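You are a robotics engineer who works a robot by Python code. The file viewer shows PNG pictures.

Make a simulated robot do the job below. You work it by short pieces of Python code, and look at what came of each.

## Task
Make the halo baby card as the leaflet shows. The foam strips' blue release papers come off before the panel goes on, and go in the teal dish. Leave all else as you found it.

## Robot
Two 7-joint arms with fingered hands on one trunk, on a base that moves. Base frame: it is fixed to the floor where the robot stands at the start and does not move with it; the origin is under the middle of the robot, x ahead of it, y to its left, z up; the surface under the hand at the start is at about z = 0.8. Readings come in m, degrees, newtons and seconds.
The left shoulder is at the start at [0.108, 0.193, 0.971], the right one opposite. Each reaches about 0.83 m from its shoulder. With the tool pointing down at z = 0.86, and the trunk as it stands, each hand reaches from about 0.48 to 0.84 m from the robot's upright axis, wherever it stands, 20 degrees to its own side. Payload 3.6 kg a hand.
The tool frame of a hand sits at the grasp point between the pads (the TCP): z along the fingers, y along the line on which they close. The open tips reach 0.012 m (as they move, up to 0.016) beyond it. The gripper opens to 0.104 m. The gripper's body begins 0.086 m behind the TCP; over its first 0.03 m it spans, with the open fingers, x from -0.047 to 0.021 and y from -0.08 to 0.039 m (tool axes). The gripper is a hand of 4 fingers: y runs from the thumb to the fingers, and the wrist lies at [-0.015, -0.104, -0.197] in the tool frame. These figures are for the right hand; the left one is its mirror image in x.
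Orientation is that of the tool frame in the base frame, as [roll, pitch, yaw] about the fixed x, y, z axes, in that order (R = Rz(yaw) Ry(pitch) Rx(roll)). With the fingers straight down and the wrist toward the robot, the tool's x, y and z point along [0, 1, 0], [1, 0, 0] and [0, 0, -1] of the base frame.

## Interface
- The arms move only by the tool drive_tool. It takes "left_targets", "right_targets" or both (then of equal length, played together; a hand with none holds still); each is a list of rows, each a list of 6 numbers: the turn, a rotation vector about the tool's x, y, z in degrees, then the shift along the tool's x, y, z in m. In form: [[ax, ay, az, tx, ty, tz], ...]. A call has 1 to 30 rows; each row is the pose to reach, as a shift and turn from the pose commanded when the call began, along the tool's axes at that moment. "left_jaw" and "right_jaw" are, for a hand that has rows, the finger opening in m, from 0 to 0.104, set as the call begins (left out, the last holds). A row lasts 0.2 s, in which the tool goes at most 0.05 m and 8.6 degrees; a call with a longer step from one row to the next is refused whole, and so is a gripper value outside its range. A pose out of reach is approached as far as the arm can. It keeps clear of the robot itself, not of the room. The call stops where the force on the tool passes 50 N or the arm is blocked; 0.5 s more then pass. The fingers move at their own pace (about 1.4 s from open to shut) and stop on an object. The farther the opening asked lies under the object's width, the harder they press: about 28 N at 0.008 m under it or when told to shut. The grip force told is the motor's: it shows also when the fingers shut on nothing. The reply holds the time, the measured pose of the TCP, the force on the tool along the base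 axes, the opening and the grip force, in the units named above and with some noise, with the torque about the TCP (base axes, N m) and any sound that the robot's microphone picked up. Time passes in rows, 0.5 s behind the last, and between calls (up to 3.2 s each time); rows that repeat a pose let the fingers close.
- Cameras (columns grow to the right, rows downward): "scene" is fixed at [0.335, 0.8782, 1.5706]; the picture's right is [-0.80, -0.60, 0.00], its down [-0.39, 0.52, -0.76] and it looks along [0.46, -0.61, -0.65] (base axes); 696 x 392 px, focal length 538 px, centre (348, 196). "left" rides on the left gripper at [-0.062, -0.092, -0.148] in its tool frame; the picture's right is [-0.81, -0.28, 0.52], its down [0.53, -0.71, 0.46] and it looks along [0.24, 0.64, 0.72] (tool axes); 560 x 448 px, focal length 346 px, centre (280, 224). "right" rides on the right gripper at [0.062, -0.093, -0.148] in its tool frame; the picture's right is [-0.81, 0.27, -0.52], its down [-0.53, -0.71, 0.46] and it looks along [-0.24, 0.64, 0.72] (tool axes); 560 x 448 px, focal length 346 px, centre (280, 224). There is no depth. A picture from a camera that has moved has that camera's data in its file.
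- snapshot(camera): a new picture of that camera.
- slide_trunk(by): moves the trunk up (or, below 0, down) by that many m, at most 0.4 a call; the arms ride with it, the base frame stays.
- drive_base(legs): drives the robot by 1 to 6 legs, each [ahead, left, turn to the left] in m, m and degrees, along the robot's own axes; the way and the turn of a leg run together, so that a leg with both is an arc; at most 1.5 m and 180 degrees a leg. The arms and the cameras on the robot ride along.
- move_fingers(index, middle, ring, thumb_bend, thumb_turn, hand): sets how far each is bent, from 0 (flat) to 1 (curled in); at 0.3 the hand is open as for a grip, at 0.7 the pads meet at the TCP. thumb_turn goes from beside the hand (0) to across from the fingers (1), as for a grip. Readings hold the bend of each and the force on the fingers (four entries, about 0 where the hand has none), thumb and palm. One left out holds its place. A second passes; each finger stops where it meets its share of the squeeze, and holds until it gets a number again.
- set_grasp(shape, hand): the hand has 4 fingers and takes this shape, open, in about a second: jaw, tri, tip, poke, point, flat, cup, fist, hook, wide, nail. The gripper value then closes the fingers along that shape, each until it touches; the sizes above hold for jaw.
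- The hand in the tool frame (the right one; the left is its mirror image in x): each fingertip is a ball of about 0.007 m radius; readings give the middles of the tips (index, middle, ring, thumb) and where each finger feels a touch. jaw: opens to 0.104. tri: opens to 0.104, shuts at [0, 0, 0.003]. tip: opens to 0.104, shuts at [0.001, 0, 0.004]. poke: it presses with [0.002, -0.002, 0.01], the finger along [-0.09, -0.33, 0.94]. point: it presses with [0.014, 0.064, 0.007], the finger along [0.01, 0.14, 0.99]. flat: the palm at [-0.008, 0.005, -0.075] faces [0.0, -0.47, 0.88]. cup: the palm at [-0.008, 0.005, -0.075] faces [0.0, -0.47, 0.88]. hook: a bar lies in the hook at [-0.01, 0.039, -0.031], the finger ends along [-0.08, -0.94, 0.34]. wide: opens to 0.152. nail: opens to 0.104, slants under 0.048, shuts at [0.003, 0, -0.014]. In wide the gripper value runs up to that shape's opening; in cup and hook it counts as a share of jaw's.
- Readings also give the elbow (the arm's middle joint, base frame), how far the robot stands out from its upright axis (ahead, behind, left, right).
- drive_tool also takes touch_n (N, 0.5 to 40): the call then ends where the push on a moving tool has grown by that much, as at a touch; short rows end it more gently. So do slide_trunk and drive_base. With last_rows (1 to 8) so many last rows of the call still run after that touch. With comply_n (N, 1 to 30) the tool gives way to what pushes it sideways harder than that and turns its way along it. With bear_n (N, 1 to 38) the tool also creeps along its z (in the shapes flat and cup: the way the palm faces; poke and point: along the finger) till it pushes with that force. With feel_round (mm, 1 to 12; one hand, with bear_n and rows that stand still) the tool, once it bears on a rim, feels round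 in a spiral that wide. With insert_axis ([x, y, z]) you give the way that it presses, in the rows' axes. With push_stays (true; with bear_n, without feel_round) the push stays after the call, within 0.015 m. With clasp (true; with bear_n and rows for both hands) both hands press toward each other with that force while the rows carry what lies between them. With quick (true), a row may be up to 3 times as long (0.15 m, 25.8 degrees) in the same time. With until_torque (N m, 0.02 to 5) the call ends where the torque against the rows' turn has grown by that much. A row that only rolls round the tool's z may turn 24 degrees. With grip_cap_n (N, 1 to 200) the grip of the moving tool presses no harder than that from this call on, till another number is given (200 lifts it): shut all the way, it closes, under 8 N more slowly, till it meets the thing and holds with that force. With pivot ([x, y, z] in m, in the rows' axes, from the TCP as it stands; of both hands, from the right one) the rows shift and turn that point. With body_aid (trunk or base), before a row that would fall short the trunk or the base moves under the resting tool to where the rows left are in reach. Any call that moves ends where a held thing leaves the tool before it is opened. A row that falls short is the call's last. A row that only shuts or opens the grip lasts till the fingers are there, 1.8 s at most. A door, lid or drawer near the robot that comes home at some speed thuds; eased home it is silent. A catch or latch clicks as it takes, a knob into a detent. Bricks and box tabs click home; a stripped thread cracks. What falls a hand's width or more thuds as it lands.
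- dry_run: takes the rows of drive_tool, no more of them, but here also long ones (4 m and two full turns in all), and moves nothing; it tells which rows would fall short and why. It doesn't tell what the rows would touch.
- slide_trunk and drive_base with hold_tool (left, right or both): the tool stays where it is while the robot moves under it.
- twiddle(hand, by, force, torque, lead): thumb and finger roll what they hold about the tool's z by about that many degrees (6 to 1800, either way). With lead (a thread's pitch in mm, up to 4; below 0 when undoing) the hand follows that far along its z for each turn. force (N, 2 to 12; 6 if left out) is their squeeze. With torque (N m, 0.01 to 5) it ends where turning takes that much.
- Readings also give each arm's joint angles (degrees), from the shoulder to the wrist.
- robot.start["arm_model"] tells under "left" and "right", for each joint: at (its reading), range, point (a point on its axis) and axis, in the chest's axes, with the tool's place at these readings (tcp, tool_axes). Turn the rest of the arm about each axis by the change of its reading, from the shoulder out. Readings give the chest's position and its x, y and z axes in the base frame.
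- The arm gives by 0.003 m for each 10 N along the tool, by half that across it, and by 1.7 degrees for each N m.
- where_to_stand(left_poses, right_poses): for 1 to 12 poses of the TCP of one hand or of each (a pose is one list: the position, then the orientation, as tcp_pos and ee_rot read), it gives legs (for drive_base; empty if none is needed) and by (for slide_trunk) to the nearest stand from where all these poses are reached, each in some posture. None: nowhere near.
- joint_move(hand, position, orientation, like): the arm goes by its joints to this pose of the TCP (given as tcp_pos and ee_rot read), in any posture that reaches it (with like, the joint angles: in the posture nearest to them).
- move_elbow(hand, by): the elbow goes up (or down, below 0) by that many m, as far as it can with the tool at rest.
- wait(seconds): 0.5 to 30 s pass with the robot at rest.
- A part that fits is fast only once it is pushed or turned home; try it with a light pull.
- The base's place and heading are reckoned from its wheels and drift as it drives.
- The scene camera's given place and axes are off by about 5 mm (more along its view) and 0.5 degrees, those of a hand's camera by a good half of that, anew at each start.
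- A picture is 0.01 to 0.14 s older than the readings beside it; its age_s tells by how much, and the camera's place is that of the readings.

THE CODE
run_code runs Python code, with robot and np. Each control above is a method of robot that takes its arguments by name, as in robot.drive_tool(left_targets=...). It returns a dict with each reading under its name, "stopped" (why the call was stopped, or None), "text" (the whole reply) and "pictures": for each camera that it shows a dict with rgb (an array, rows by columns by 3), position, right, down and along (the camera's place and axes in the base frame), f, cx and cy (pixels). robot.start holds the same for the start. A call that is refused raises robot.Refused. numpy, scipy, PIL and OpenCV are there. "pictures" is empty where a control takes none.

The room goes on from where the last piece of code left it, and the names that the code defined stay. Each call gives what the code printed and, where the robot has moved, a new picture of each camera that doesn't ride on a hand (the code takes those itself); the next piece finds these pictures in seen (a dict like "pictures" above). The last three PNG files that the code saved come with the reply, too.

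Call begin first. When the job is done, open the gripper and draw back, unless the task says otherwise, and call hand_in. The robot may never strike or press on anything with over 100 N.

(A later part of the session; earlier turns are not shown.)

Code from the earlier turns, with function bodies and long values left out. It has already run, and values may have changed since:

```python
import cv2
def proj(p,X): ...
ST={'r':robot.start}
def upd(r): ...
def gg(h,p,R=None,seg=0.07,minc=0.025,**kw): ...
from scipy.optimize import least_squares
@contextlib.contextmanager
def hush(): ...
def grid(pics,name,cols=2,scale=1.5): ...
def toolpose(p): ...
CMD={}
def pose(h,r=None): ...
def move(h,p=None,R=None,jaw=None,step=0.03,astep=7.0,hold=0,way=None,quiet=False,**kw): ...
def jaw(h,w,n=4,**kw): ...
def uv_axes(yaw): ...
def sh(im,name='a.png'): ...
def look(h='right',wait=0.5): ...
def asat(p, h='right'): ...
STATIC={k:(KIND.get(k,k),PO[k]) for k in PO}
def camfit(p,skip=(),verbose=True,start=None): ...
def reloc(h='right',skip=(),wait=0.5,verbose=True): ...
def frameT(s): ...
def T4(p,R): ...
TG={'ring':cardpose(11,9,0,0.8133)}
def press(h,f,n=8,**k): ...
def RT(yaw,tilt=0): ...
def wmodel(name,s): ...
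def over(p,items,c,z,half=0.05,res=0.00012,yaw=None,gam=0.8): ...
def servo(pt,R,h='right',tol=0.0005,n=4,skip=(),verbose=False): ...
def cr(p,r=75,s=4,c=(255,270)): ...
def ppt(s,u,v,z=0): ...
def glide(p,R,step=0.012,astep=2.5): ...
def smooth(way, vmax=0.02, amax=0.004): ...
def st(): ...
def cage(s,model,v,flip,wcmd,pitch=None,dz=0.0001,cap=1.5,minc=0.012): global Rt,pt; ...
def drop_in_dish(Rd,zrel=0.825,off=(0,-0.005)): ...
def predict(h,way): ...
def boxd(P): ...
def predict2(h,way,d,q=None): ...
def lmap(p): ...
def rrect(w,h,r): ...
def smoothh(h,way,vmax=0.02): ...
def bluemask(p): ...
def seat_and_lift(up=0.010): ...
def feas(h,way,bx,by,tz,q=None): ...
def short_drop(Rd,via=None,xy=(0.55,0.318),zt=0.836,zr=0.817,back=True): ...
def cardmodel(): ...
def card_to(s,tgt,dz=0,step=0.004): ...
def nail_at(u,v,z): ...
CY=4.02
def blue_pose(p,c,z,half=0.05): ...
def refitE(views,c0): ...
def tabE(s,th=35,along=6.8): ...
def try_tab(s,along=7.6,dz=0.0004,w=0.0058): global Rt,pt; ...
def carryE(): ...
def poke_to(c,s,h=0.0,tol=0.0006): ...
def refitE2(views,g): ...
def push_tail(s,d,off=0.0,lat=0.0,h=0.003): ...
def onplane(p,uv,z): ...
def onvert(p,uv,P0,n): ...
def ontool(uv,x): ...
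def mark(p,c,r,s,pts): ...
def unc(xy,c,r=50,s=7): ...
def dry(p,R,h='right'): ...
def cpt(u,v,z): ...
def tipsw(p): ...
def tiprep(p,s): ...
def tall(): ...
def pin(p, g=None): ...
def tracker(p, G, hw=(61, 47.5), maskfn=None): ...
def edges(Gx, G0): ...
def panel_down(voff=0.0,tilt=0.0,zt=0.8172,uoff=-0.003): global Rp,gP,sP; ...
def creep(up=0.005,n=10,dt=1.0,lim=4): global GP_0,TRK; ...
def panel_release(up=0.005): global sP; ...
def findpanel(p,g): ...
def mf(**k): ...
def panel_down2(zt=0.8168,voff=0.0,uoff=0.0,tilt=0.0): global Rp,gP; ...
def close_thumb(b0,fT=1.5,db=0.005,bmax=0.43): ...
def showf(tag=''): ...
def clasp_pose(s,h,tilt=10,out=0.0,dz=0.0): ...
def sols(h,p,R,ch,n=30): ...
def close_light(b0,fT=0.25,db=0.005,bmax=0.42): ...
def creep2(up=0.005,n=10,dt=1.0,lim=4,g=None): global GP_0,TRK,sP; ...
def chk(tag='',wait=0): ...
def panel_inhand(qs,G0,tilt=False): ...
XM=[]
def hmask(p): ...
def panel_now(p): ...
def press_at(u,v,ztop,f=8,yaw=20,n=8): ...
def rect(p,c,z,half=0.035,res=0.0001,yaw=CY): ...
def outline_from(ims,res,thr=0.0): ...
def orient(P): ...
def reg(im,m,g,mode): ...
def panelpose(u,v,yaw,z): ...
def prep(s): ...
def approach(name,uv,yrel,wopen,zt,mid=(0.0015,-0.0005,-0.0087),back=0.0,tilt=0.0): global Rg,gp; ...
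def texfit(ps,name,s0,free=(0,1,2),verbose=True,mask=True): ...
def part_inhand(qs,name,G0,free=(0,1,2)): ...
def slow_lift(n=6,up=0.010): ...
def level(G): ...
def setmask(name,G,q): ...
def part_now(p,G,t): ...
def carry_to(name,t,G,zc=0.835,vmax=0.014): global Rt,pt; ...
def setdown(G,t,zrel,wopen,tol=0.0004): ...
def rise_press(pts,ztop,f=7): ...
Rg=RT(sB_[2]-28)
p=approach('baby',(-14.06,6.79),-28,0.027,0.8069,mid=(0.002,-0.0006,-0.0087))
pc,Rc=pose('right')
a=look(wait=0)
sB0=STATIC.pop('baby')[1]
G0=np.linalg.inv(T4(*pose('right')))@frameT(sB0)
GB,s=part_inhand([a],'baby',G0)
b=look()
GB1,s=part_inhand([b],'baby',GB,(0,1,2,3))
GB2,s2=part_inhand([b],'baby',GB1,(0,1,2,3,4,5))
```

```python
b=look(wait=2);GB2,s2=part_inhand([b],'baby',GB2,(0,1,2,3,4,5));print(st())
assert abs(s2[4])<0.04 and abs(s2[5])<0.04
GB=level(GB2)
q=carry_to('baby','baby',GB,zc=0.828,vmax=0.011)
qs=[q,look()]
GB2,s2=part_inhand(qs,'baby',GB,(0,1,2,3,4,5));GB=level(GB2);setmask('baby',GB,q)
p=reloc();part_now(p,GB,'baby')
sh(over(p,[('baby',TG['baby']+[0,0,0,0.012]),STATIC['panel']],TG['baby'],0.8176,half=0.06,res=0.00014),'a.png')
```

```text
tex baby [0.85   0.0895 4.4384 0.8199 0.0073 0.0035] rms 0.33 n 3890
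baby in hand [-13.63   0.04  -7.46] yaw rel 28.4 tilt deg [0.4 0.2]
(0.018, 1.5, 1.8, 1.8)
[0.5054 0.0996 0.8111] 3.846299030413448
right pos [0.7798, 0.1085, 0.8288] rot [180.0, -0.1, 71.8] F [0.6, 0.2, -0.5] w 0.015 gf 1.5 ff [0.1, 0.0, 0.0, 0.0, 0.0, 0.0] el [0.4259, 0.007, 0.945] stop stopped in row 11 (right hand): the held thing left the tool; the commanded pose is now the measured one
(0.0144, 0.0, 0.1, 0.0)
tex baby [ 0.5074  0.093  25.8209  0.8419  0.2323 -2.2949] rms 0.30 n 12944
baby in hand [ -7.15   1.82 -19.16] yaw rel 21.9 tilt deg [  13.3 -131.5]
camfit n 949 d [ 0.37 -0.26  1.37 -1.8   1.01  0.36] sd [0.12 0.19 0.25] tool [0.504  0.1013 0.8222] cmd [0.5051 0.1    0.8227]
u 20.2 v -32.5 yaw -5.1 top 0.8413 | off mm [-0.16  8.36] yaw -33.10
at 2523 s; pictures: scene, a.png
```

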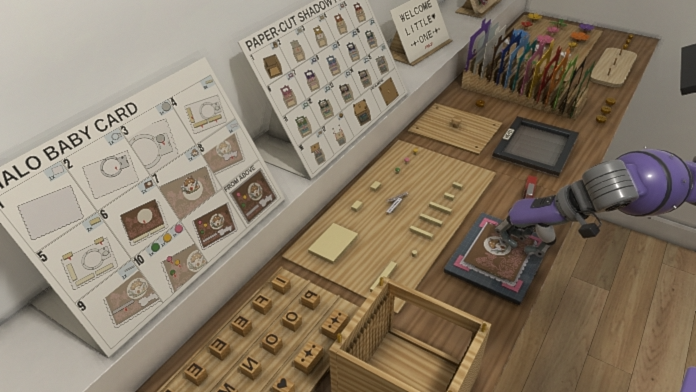

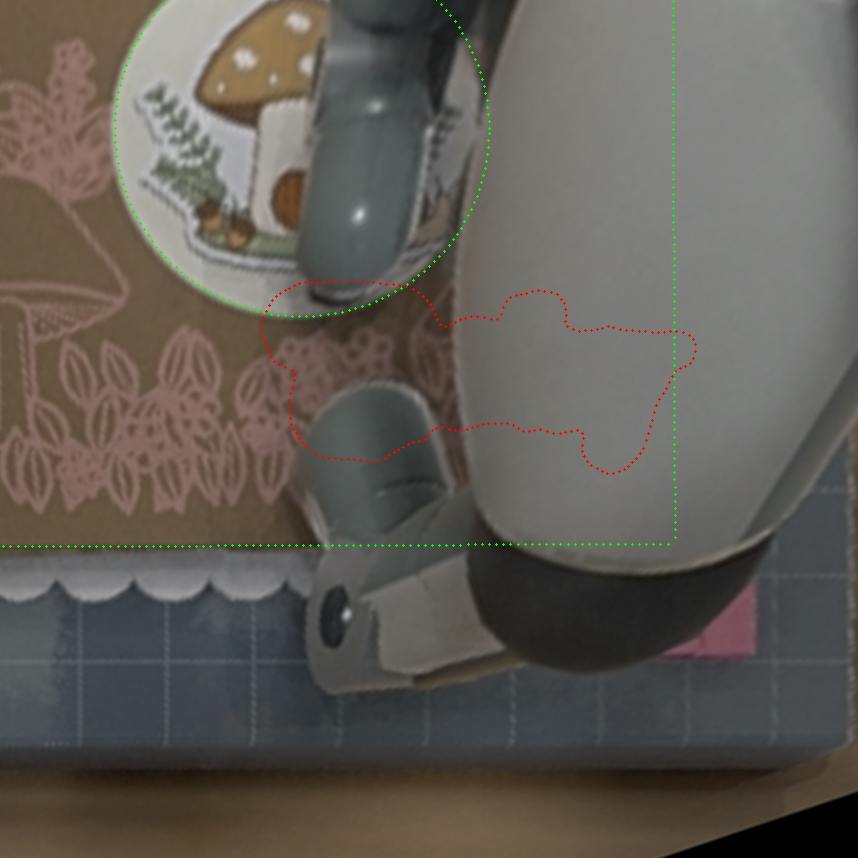

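```python
XM[:]=[]
jaw('right',0.02,n=4,grip_cap_n=200)
with hush(): assert gg('right',[0.53,0.09,0.87],RT(4),seg=0.1)
VB=[]
for pp,RR in [([0.79,0.05,0.86],RT(0)),([0.80,0.06,0.86],RT(35))]:
    with hush(): ok=gg('right',pp,RR,seg=0.1)
    if ok: VB.append(reloc(skip=('sent',)))
grid(VB,'a.png',2,1.4)
sh(np.hstack([rect(q,(0.79,0.11),0.816,half=0.06,res=0.00016) for q in VB]),'b.png')
```

```text
camfit n 10 d [ 0.16 -0.07  0.16  0.49  0.61 -0.17] sd [0.82 0.8  0.97] tool [0.7899 0.0495 0.86  ] cmd [0.7899 0.05   0.8602]
camfit n 38 d [ 0.06 -0.15  0.12  0.59  0.42  0.27] sd [0.76 0.53 0.9 ] tool [0.8004 0.0611 0.8606] cmd [0.8  0.06 0.86]
at 2531 s; pictures: scene, a.png, b.png
```

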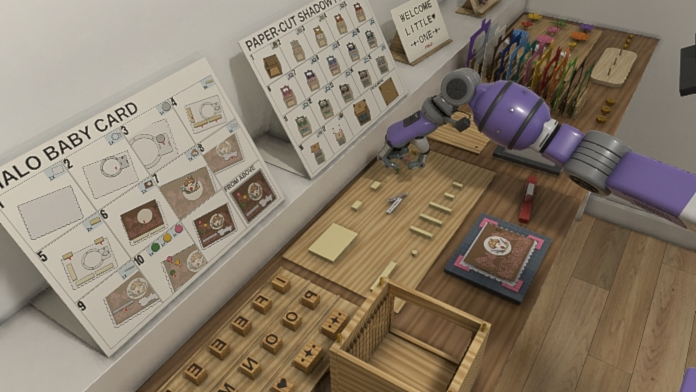

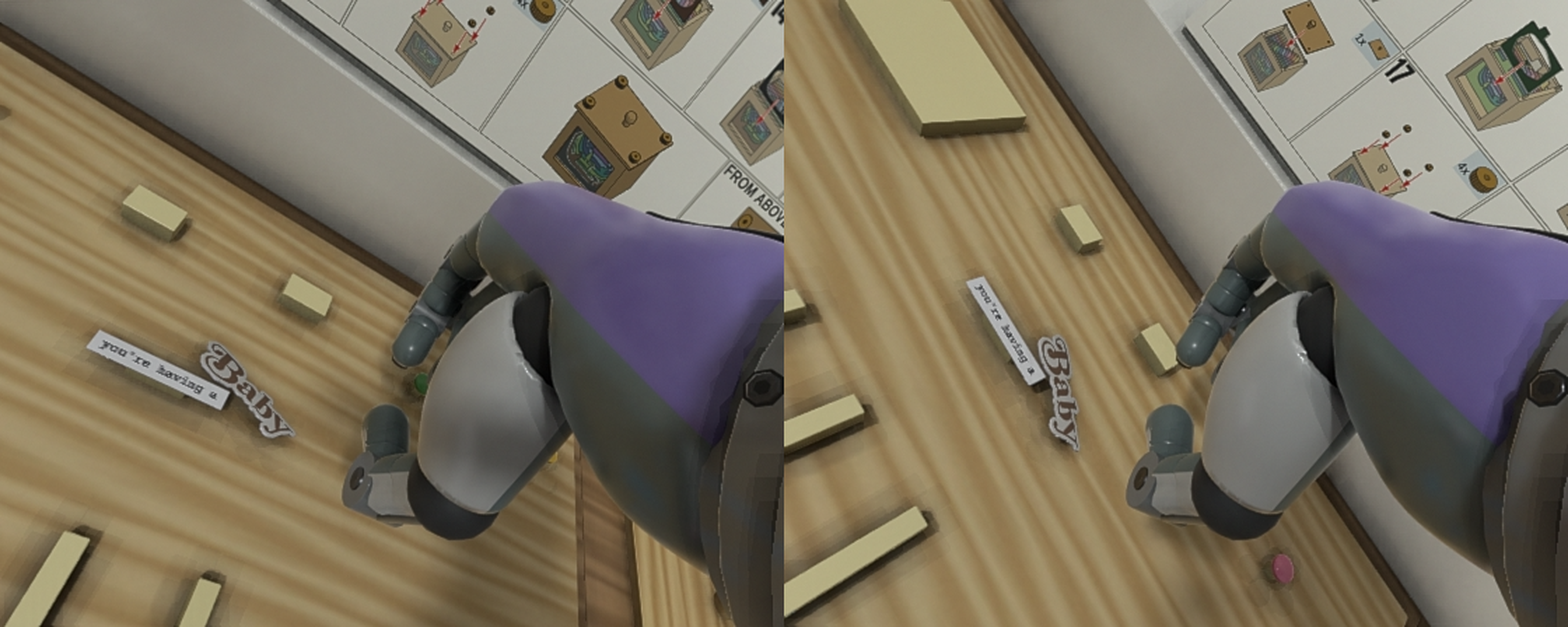

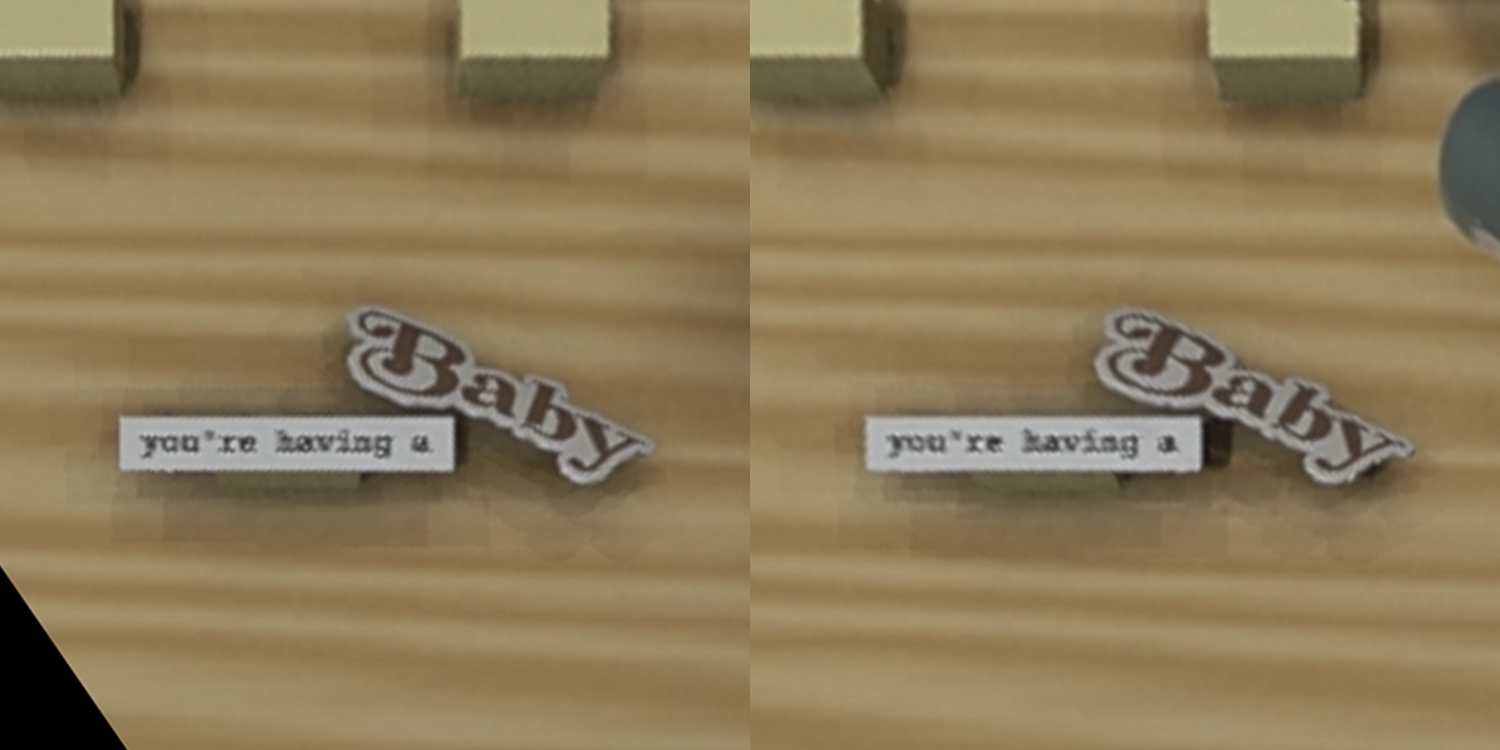

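```python
RIS={'baby':np.array([0.8497,0.0897,4.1,0.815])}
for pp,RR in [([0.76,0.03,0.85],RT(-25)),([0.77,0.06,0.85],RT(70))]:
    with hush(): ok=gg('right',pp,RR,seg=0.1)
    if ok: VB.append(reloc())
VB[0]=camfit(VB[0]);VB[1]=camfit(VB[1])
best=None
for sl in (-0.3,-0.5):
    y=CY+5;a,b=uv_axes(y-28);n=-sl
    g=np.array([0.787,0.089,y,0.811,sl*np.sin(np.radians(28)),sl*np.cos(np.radians(28))])
    s=texfit(VB,'baby',g,(0,1,2,3,4,5));s=texfit(VB,'baby',s,(0,1,2,3,4,5))
sB1=s
W,_=wmodel('baby',s);print('z range',W[:,2].min(),W[:,2].max(),'tilt',np.degrees(np.arccos(frameT(s)[2,2])))
sh(np.hstack([over(q,[('baby',s),STATIC['sent']],s,0.811,half=0.04,res=0.00018) for q in VB]),'a.png')
```

```text
camfit n 145 d [ 0.15  0.2   0.11 -0.87  0.74 -0.53] sd [0.33 0.34 0.63] tool [0.7589 0.0296 0.8507] cmd [0.76 0.03 0.85]
NOT MOVED: right hand would fall short: row 10 (row 10: the arm is stretched; short by 0.003 m and 4.0 degrees; the last pose is in reach with the trunk moved by -0.05 m; with body_aid the robot looks for a place from which the rows are in reach)
camfit n 131 d [ 0.05  0.07  0.2  -0.69  0.98  0.34] sd [0.32 0.3  0.54] tool [0.7892 0.0505 0.8604] cmd [0.7589 0.0296 0.8507]
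camfit n 156 d [-0.37 -0.09  0.59 -0.74  0.37  0.62] sd [0.29 0.34 0.39] tool [0.7997 0.0615 0.8612] cmd [0.7589 0.0296 0.8507]
tex baby [ 0.7945  0.0853 19.1465  0.8152 -0.1009  0.105 ] rms 0.89 n 36573
tex baby [ 0.796   0.0907 53.0373  0.8158 -1.2575  0.1978] rms 0.79 n 36573
tex baby [ 0.795   0.0851 19.033   0.8142 -0.1124  0.0858] rms 0.88 n 36573
tex baby [ 0.7954  0.0907 53.8104  0.8168 -1.2615  0.223 ] rms 0.79 n 36573
z range 0.7957415693746319 0.8365577353364586 tilt 52.023472022783395
at 2535 s; pictures: scene, a.png
```

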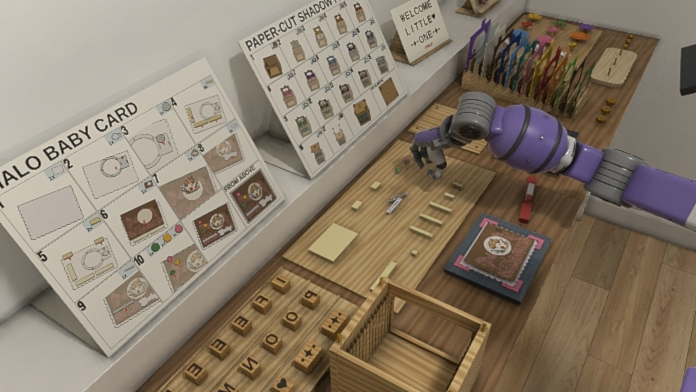

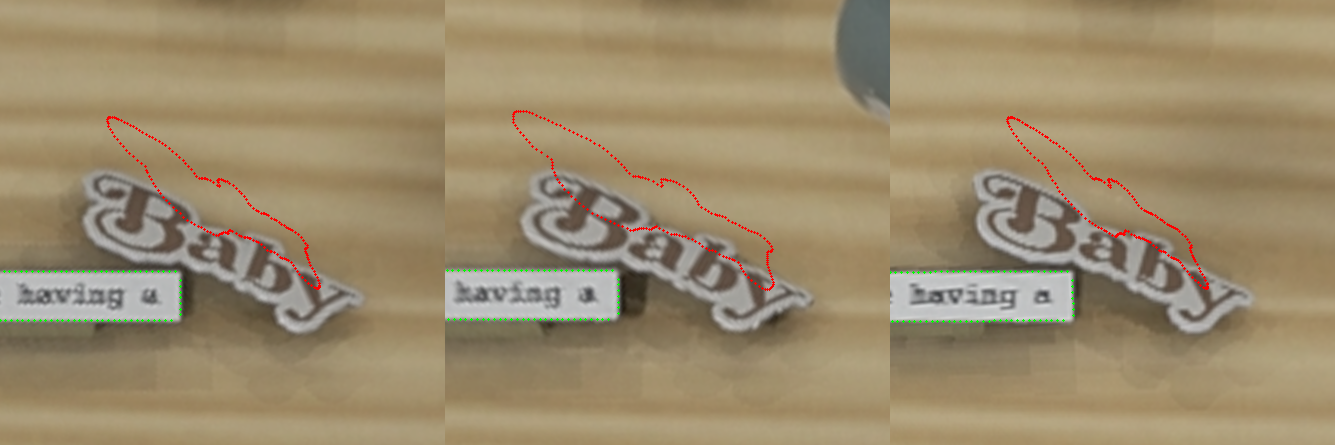

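```python
def from_over(px,c,z,half,res):
    a,b=uv_axes(CY);return np.array([c[0],c[1],z])+a*(px[0]*res-half)-b*(px[1]*res-half)
mp=np.array([(-16.8,4.1),(9.1,-18.1),(23.8,-10.8),(10.5,2.0),(-19.6,12.5)])
obs=[[(122,222),(293,318),(352,298),(277,238),(104,196)],[(112,222),(290,318),(358,298),(282,238),(100,196)]]
uvo=[proj(VB[k],np.array([from_over(q,sB1,0.811,0.04,0.00018) for q in obs[k]])) for k in (0,1)]
def res(x):
    T=frameT(x);W=T[:3,3]+mp/1000@T[:3,:2].T;return np.concatenate([(proj(VB[k],W)-uvo[k]).ravel() for k in (0,1)])
so=least_squares(res,[0.787,0.089,9,0.811,-0.2,-0.4],x_scale=[1e-3,1e-3,1,1e-3,.02,.02]);print(so.x,np.abs(so.fun).max())
s=texfit(VB,'baby',so.x,(0,1,2,3,4,5));sB1=s
W,_=wmodel('baby',s);print('z range',W[:,2].min(),W[:,2].max(),'tilt',np.degrees(np.arccos(frameT(s)[2,2])),frameT(s)[:3,2])
for nm,uv in [('Btop',(-10,16.8)),('Bbot',(-17,-4)),('btop',(11,4.5)),('ytip',(25.5,-11)),('ydesc',(9.5,-20.5)),('Bleft',(-24.5,3))]: print(nm,ppt(s,*uv).round(4))
sh(np.hstack([over(q,[('baby',s),STATIC['sent']],s,0.811,half=0.04,res=0.00018) for q in VB]),'a.png')
```

```text
[ 0.7905  0.0908  8.7799  0.8122 -0.2834 -0.4993] 2.276484649902187
tex baby [ 0.7906  0.0908  7.0814  0.8114 -0.2861 -0.5657] rms 0.41 n 36573
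z range 0.8060716272198832 0.8183981555884648 tilt 32.37335709575637 [ 0.504  -0.1809  0.8446]
Btop [0.8038 0.1043 0.8064]
Bbot [0.7852 0.1061 0.8179]
btop [0.7958 0.0814 0.8063]
ytip [0.7842 0.0638 0.8094]
ydesc [0.7742 0.0768 0.8182]
Bleft [0.7903 0.1149 0.8167]
at 2535 s; pictures: a.png
```

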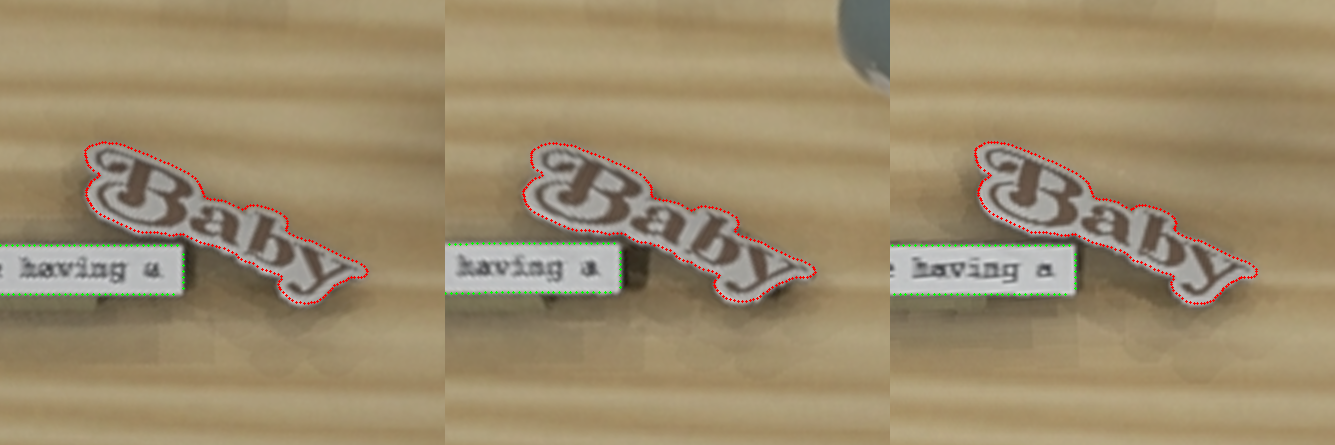

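```python
from scipy.spatial import ConvexHull
def wordpt(u,v):
    c,s_=np.cos(np.radians(-28)),np.sin(np.radians(-28));d=np.array([u-28.6,v+33.0]);return np.array([c*d[0]-s_*d[1],s_*d[0]+c*d[1]])
T=frameT(sB1);e1=ppt(sB1,*wordpt(12.5,-45));e2=ppt(sB1,*wordpt(45,-47));t=(e2-e1);t[2]=0;t/=np.linalg.norm(t);dB=np.array([-t[1],t[0],0]);print(e1,e2,dB)
yB=np.degrees(np.arctan2(dB[1],dB[0]));Rg=RT(yB);eM=e1+(e2-e1)*(31-12.5)/32.5;print(yB,eM)
jaw('right',0.030,n=4);print(ST['r']['right_fingertips'])
THG=np.array([0.002,-0.0190,-0.0082])
g1=eM-[0,0,0.0004]-Rg@THG;print(g1)
with hush(): assert gg('right',g1-0.005*dB+[0,0,0.04],Rg,seg=0.1)
reloc();move('right',g1-0.005*dB+[0,0,0.012],Rg,step=0.006,quiet=True)
p=servo(g1-0.005*dB+[0,0,0.006],Rg)
p=servo(g1-0.005*dB,Rg);tall()
sh(cr(p,r=110,s=4,c=(255,290)),'a.png')
```

```text
[0.7857 0.109  0.8182] [0.7744 0.0785 0.8184] [ 0.9381 -0.3463  0.    ]
-20.259384077861903 [0.7792 0.0916 0.8183]
[[0.0017, 0.0224, -0.0145], [-0.0094, -0.0033, -0.0474], [-0.0252, -0.007, -0.0548], [0.0022, -0.0219, -0.0153]]
[0.7964 0.0832 0.8097]
camfit n 118 d [-0.04  0.1   0.03 -0.36 -0.26 -0.38] sd [0.33 0.34 0.81] tool [0.7914 0.0846 0.8495] cmd [0.7917 0.0844 0.8497]
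servo err mm [-0.05  0.43 -0.28] its 2
servo err mm [ 0.3  -0.12  0.02] its 0
w 0.0296 gf 0.0 ff [0.0, 0.0, 0.1, 0.0, 0.1, 0.0] F [0.6, 1.4, 0.5] 
 touch None 
 tips [[0.0017, 0.0224, -0.0145], [-0.0094, -0.0033, -0.0474], [-0.0252, -0.007, -0.0548], [0.0022, -0.0219, -0.0153]] None
at 2543 s; pictures: scene, a.png
```

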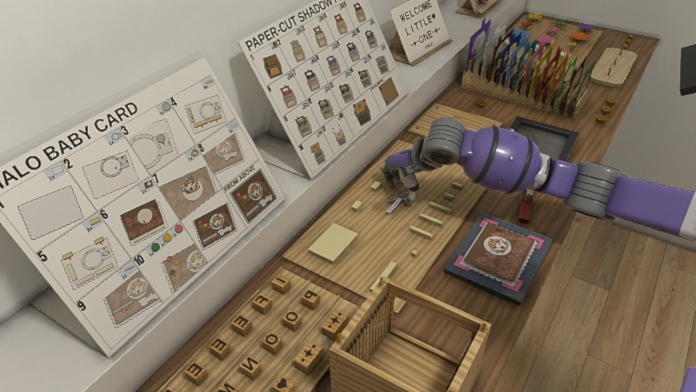

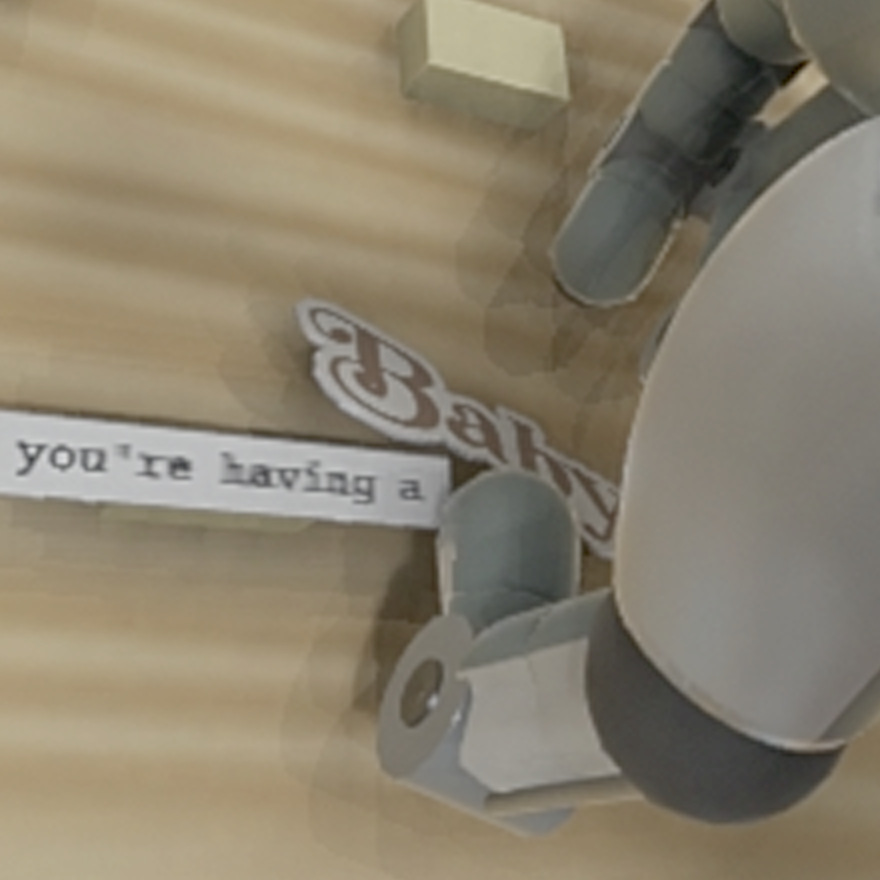

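```python
g2=g1+0.002*t+[0,0,0.0002]
move('right',g2-0.004*dB,Rg,step=0.001,quiet=True)
ims=[]
for d in (0.002,0.008,0.016):
    move('right',g2+d*dB,Rg,step=0.0015,quiet=True);q=look();ims.append(cr(q,r=110,s=3,c=(255,290)));print(st())
sh(np.hstack(ims),'a.png')
```

```text
(0.0296, 0.1, 0.1, 0.0)
(0.0296, 0.0, 0.0, 0.0)
(0.0296, 0.1, 0.0, 0.1)
at 2550 s; pictures: scene, a.png
```

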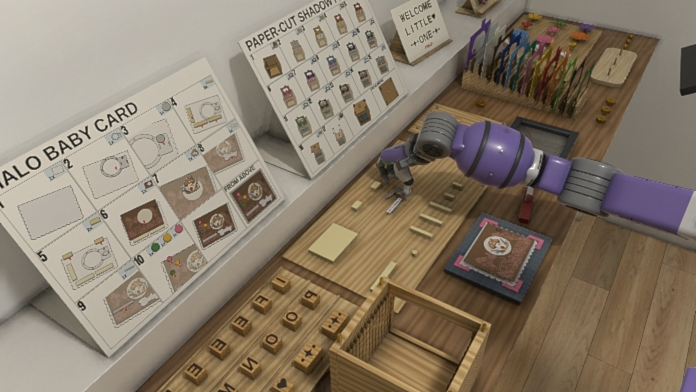

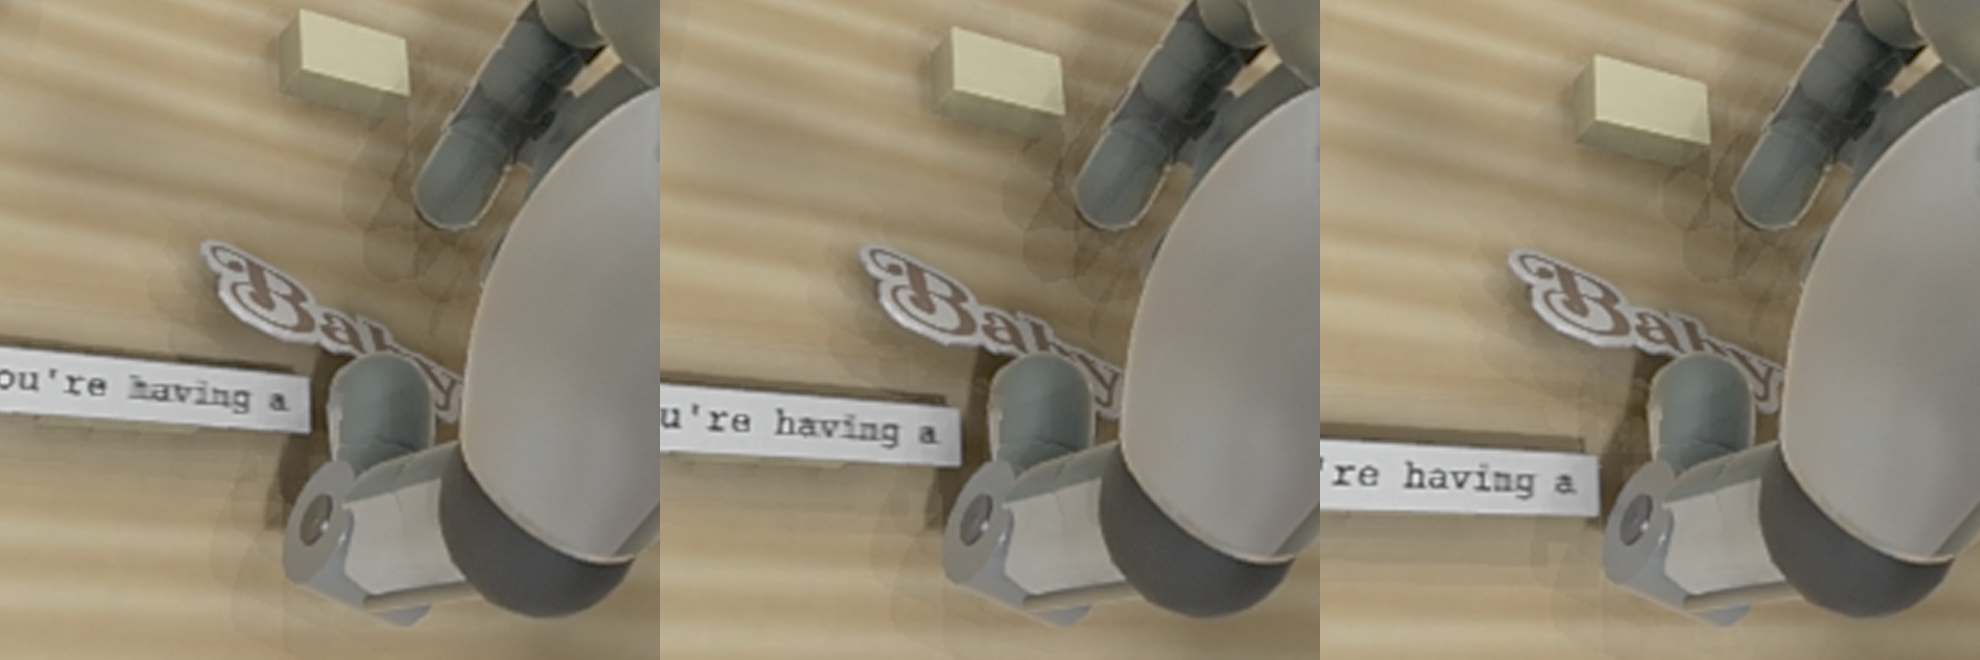

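```python
pc,Rc=pose('right');g3=g2+0.024*dB;g3[2]=0.8010
move('right',g3,Rg,step=0.0012,quiet=True);p=reloc();tall()
W=T4(*toolpose(p))
g=np.array([*(W[:3,3]+W[:3,:3]@[0.005,-0.009,0])[:2],yB+31,0.807,0,0]);
s=texfit([p],'baby',g,(0,1,2));s=texfit([p],'baby',s,(0,1,2,3,4,5));sB2=s
GB=np.linalg.inv(W)@frameT(s);print(GB[:3,3]*1000)
sh(np.hstack([cr(p,r=90,s=4,c=(255,285)),cv2.resize(over(p,[('baby',s)],s,s[3],half=0.036,res=0.0001),(720,720))]),'a.png')
```

```text
camfit n 106 d [ 0.17  0.13  0.19 -0.99  1.56 -0.11] sd [0.23 0.23 0.91] tool [0.818  0.0723 0.802 ] cmd [0.8182 0.073  0.801 ]
w 0.0296 gf 0.1 ff [0.0, 0.0, 0.0, 0.1, 0.1, 0.0] F [0.1, -0.3, 0.5] 
 touch None 
 tips [[0.0017, 0.0224, -0.0145], [-0.0094, -0.0033, -0.0474], [-0.0252, -0.007, -0.0548], [0.0022, -0.0219, -0.0153]] None
tex baby [ 0.8175  0.0827 25.1032  0.807   0.      0.    ] rms 0.58 n 10531
tex baby [ 0.8168  0.0833 24.2961  0.808  -0.0993 -0.1737] rms 0.26 n 10323
[ 9.8961 -4.8654 -6.0595]
at 2553 s; pictures: scene, a.png
```

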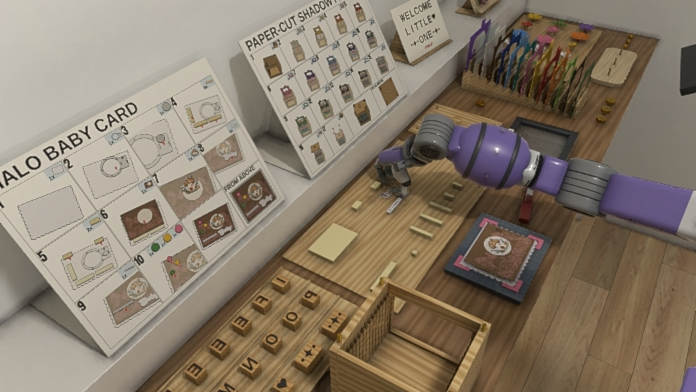

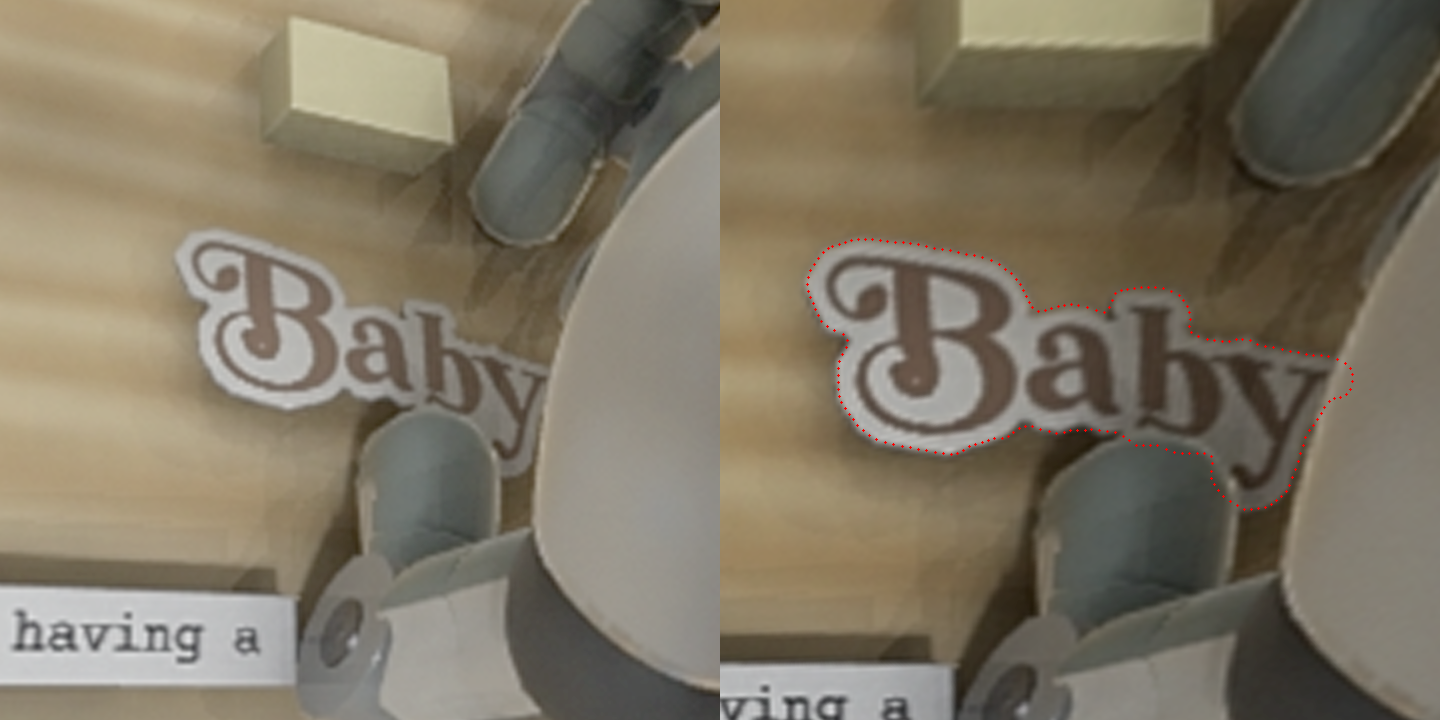

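```python
Rg=RT(yB,-1.0);pc,Rc=pose('right')
move('right',pc+0.0005*dB+[0,0,-0.0008],Rg,quiet=True)
r=press('right',2.5,6)
r=upd(robot.drive_tool(right_targets=[[0]*6]*9,right_jaw=0.011,grip_cap_n=3,bear_n=2.5));CMD.pop('right',None);tall()
a=look();tall();W=T4(*toolpose(a))
s=texfit([a],'baby',np.r_[sB2[:2]+0.007*dB[:2],sB2[2]-8,0.8065,0,0],(0,1,2));s=texfit([a],'baby',s,(0,1,2,3,4,5))
GB=np.linalg.inv(W)@frameT(s);print(GB[:3,3]*1000,s[2]-yB)
sh(np.hstack([cr(a,r=90,s=4,c=(255,285)),cv2.resize(over(a,[('baby',s)],s,s[3],half=0.036,res=0.0001),(720,720))]),'a.png')
```

```text
w 0.0296 gf 0.1 ff [2.9, 0.0, 0.1, 0.0, 0.1, 0.1] touch [[0.006, 0.018, -0.0073], None, None, None] tips [[0.0017, 0.0224, -0.0145], [0.0022, -0.0219, -0.0153]] F [0.0, -0.4, 2.1] None
[0.8156, 0.0789, 0.799] []
w 0.0188 gf 3.5 ff [4.2, 0.0, 0.0, 0.1, 0.7, 0.0] F [2.1, -2.7, 2.7] 
 touch [[0.0039, 0.0124, -0.0081], None, None, [0.0069, -0.012, -0.0098]] 
 tips [[0.0029, 0.0149, -0.0142], [-0.0079, -0.0041, -0.0527], [-0.0251, -0.0059, -0.0615], [0.0024, -0.0185, -0.0149]] None
w 0.0187 gf 2.9 ff [4.3, 0.0, 0.0, 0.0, 0.7, 0.1] F [3.2, -2.5, 3.1] 
 touch [[0.0033, 0.0132, -0.0078], None, None, [0.0066, -0.0118, -0.0097]] 
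 tips [[0.0029, 0.0149, -0.0142], [-0.0079, -0.0041, -0.0527], [-0.0251, -0.0059, -0.0615], [0.0024, -0.0185, -0.0149]] None
tex baby [ 0.8245  0.0804 27.3672  0.8065  0.      0.    ] rms 0.34 n 10462
tex baby [ 0.824   0.0809 27.5446  0.8073 -0.0619 -0.0678] rms 0.26 n 10576
[10.7827 -0.716  -7.8764] 47.80402005660328
at 2558 s; pictures: scene, a.png
```

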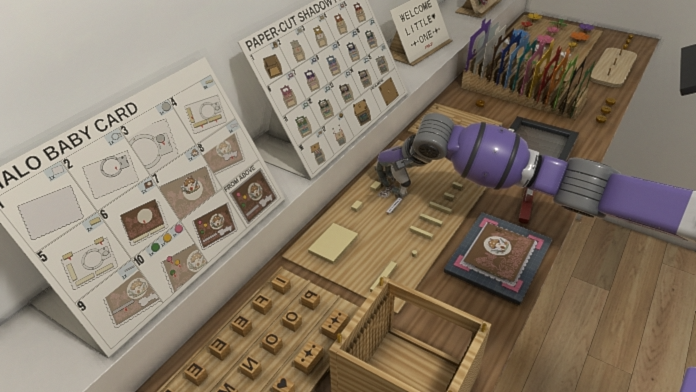

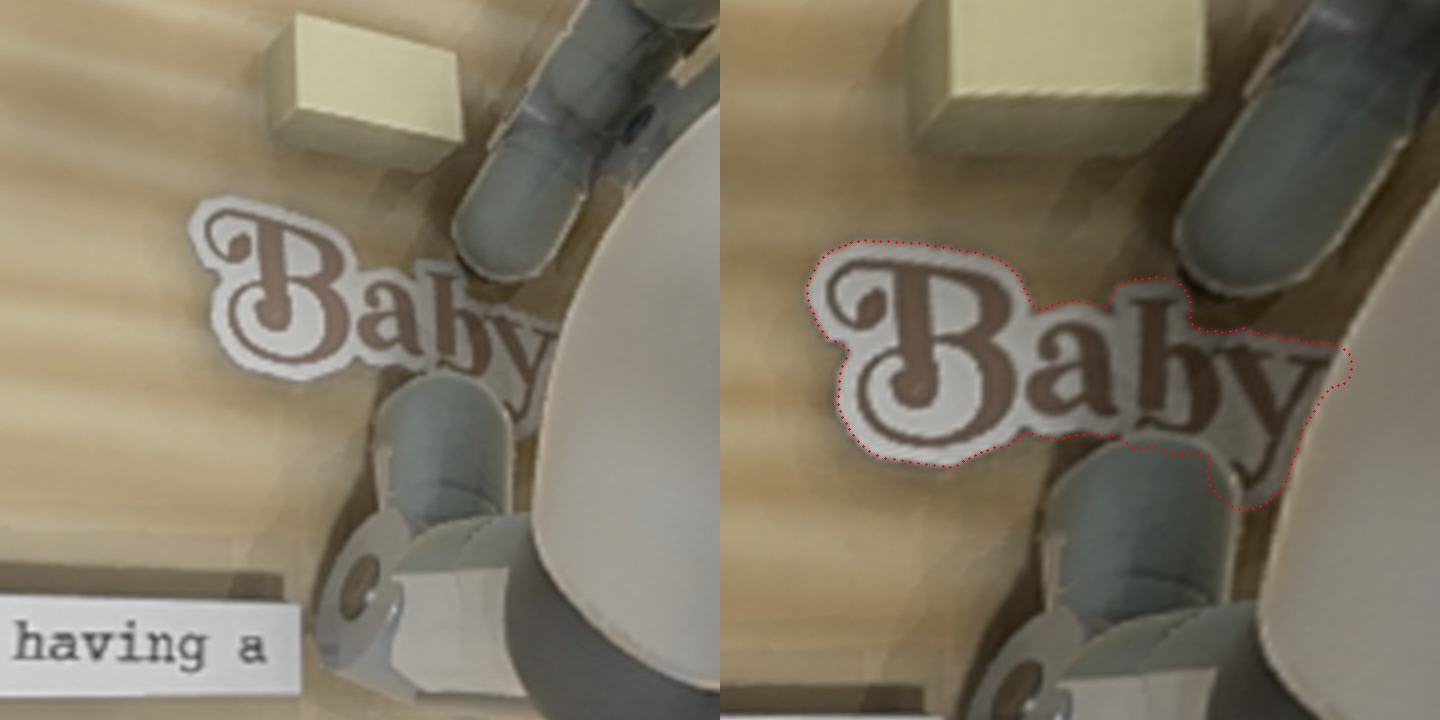

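```python
pc,Rc=pose('right');log=[]
for k in range(6):
    glide(pose('right')[0]+[0,0,0.0006],Rg);upd(robot.wait(seconds=0.5));log.append(st())
print(log);tall()
b=look(wait=0);W=T4(*toolpose(b));Wp=W@GB
s=texfit([b],'baby',[Wp[0,3],Wp[1,3],s[2],Wp[2,3]-0.001,0,0],(0,1,2));s=texfit([b],'baby',s,(0,1,2,3,4,5))
GB1=np.linalg.inv(W)@frameT(s);print(GB1[:3,3]*1000,s[2]-yB)
sh(np.hstack([cr(b,r=90,s=4,c=(255,285)),cv2.resize(over(b,[('baby',s)],s,s[3],half=0.036,res=0.0001),(720,720))]),'a.png')
```

```text
right pos [0.8161, 0.0785, 0.8008] rot [-178.9, 0.2, 70.3] F [-0.1, -0.8, 0.9] w 0.0109 gf 0.0 ff [0.7, 0.0, 0.2, 0.1, 0.3, 0.1] el [0.4396, 0.0274, 0.9581] stop stopped in row 1 (right hand): the held thing left the tool; the commanded pose is now the measured one
[(0.0188, 2.8, 4.6, 0.9), (0.0188, 3.4, 4.7, 0.7), (0.0166, 3.2, 2.9, 3.8), (0.0134, 3.6, 0.3, 4.8), (0.0127, 2.8, 0.2, 5.0), (0.0114, 0.0, 0.0, 0.0)]
w 0.0114 gf 0.0 ff [0.0, 0.1, 0.1, 0.1, 0.0, 0.0] F [1.0, 0.2, 0.0] 
 touch None 
 tips [[0.0025, 0.013, -0.0128], [-0.0083, -0.0039, -0.048], [-0.0249, -0.0062, -0.0549], [0.0028, -0.0145, -0.0149]] None
tex baby [ 0.8293  0.0827 31.1146  0.8104  0.      0.    ] rms 0.52 n 9209
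tex baby [ 0.8277  0.082  26.058   0.8081 -0.1269 -0.2083] rms 0.30 n 9798
[11.4271  3.6063 -4.6443] 46.31742726769803
at 2564 s; pictures: scene, a.png
```

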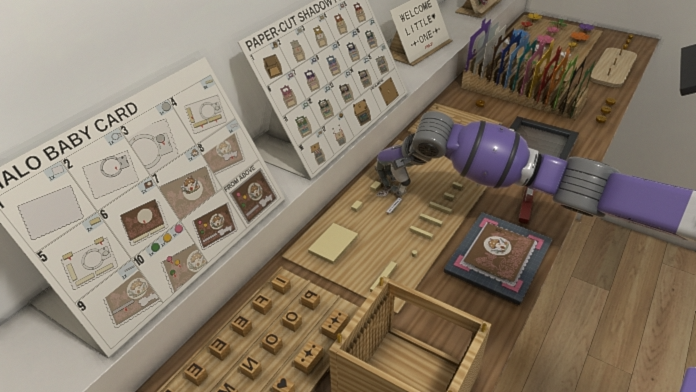

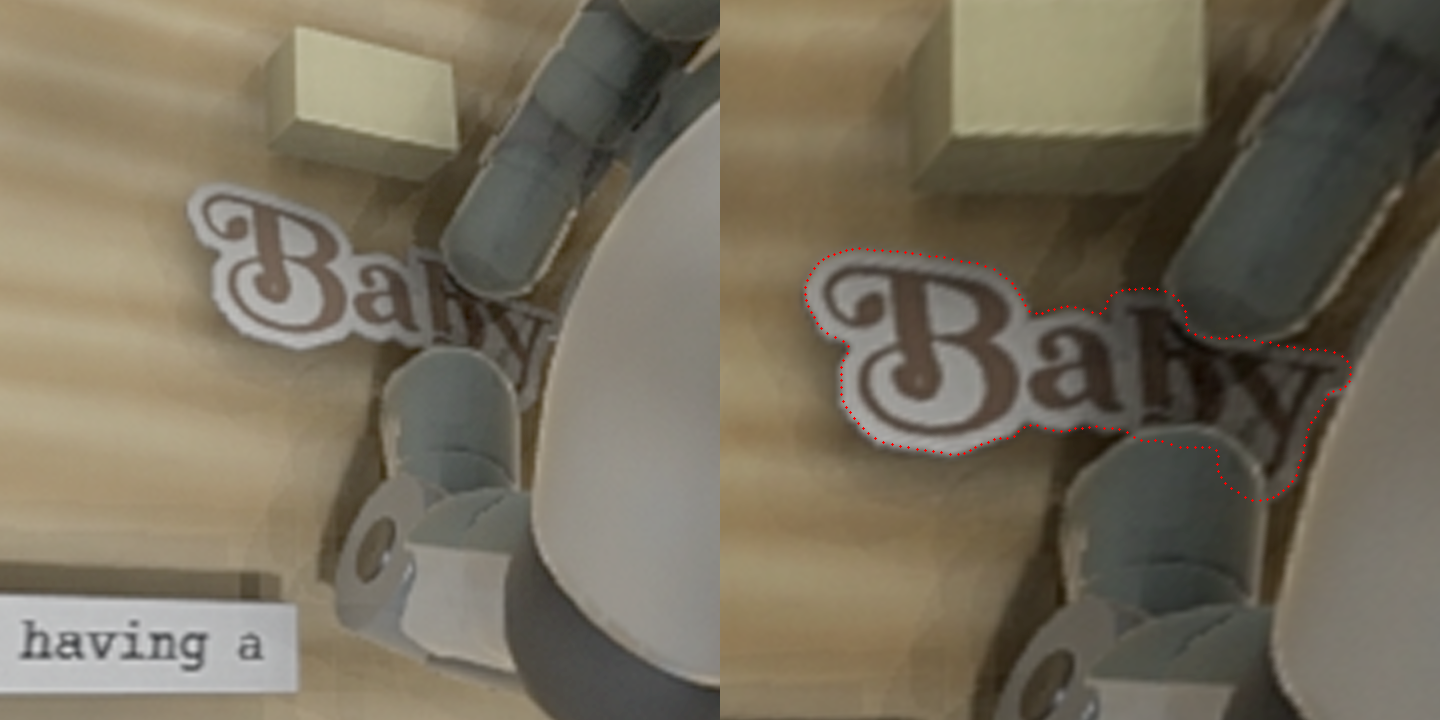

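```python
pc,Rc=pose('right');move('right',pc+[0,0,-0.001],Rg,quiet=True)
jaw('right',0.034,n=6,grip_cap_n=200)
move('right',pc+[0,0,0.02],Rg,step=0.004,quiet=True)
with hush(): assert gg('right',[0.825,0.045,0.845],RT(-5),seg=0.1)
p=reloc()
sB3=texfit([p],'baby',[0.8275,0.082,26,0.8062],(0,1,2));sB3=texfit([p],'baby',sB3,(0,1,2));print(texfit([p],'baby',sB3,(0,1,2,3,4,5)))
sh(over(p,[('baby',sB3),STATIC['sent']],sB3,0.8062,half=0.06,res=0.00015),'a.png')
```

```text
camfit n 147 d [ 0.06  0.1   0.56 -0.74  1.06 -0.03] sd [0.23 0.3  0.46] tool [0.8247 0.0466 0.8454] cmd [0.825  0.0452 0.8451]
tex baby [ 0.8246  0.0835 26.6647  0.8062  0.      0.    ] rms 0.25 n 12191
tex baby [ 0.8246  0.0835 26.6645  0.8062  0.      0.    ] rms 0.25 n 12191
tex baby [ 0.8247  0.0835 26.5967  0.8061  0.0069  0.0057] rms 0.25 n 12191
[ 0.8247  0.0835 26.5967  0.8061  0.0069  0.0057]
at 2569 s; pictures: scene, a.png
```

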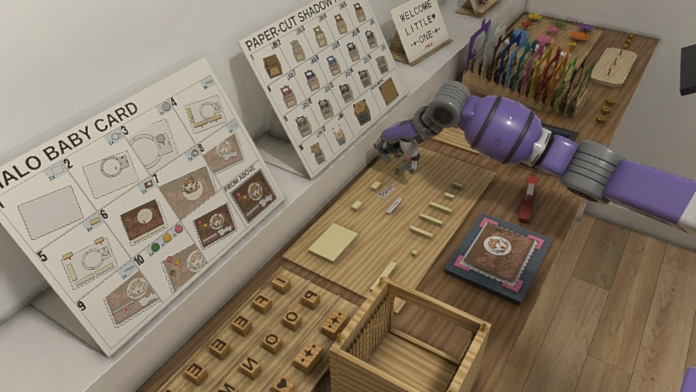

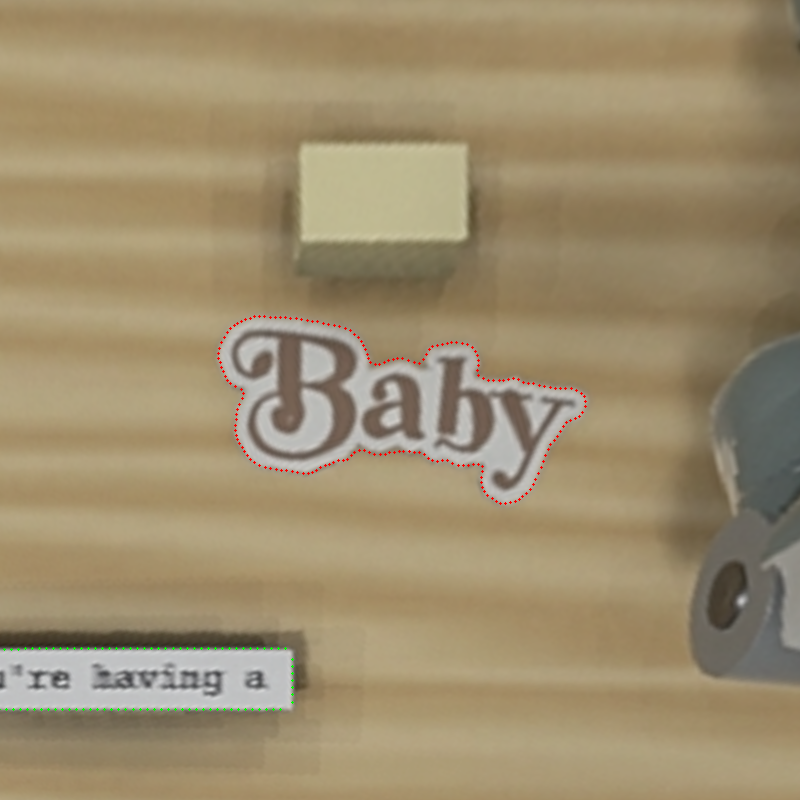

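```python
wayB=[([0.80,0.07,0.84],RT(20)),([0.822,0.087,0.80],RT(60,-4)),([0.85,0.09,0.807],RT(0)),([0.847,-0.076,0.807],RT(4)),([0.7775,0.1244,0.807],RT(4)),(cpt(-31,-30,0.812),RT(4)),(cpt(28,-33,0.812),RT(0)),(cpt(-45,34,0.812),RT(4))]
for bx,by,tz in [(0.063,0.306,0.087),(0.063,0.2,0.087),(0.063,0.2,0.05),(0.075,0.2,0.07),(0.075,0.25,0.06),(0.085,0.22,0.08),(0.075,0.16,0.08)]:
    print(bx,by,tz,feas('right',wayB,bx,by,tz))
print(ST['r']['stands out'])
```

```text
0.063 0.306 0.087 ['0.000/0.31/el53', '0.051/0.26/el5', '0.005/0.22/el5', '0.040/0.29/el5', '0.065/0.21/el5', '0.286/0.20/el5', '0.283/0.26/el5', '0.235/0.18/el5']
0.063 0.2 0.087 ['0.000/0.31/el57', '0.039/0.31/el25', '0.002/0.26/el5', '0.000/0.36/el7', '0.058/0.23/el5', '0.266/0.11/el5', '0.281/0.12/el5', '0.214/0.12/el5']
0.063 0.2 0.05 ['0.000/0.31/el60', '0.033/0.31/el5', '0.010/0.26/el5', '0.007/0.35/el5', '0.065/0.23/el5', '0.271/0.12/el5', '0.287/0.13/el5', '0.219/0.13/el5']
0.075 0.2 0.07 ['0.000/0.31/el64', '0.025/0.31/el5', '0.016/0.26/el5', '0.012/0.36/el5', '0.071/0.23/el5', '0.277/0.12/el5', '0.293/0.13/el5', '0.225/0.13/el5']
0.075 0.25 0.06 ['0.000/0.31/el64', '0.025/0.28/el5', '0.021/0.25/el5', '0.005/0.33/el5', '0.078/0.23/el5', '0.292/0.14/el5', '0.300/0.24/el5', '0.240/0.14/el5']
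0.085 0.22 0.08 ['0.000/0.31/el67', '0.015/0.32/el26', '0.024/0.26/el5', '0.015/0.35/el5', '0.080/0.23/el5', '0.289/0.10/el5', '0.305/0.11/el5', '0.237/0.12/el5']
0.075 0.16 0.08 ['0.000/0.31/el62', '0.029/0.32/el5', '0.009/0.27/el5', '0.015/0.38/el5', '0.062/0.22/el5', '0.267/0.15/el5', '0.279/0.15/el5', '0.215/0.15/el5']
[0.822, 0.286, 0.69, 0.378]
at 2569 s; pictures: none, as the robot has not moved
```

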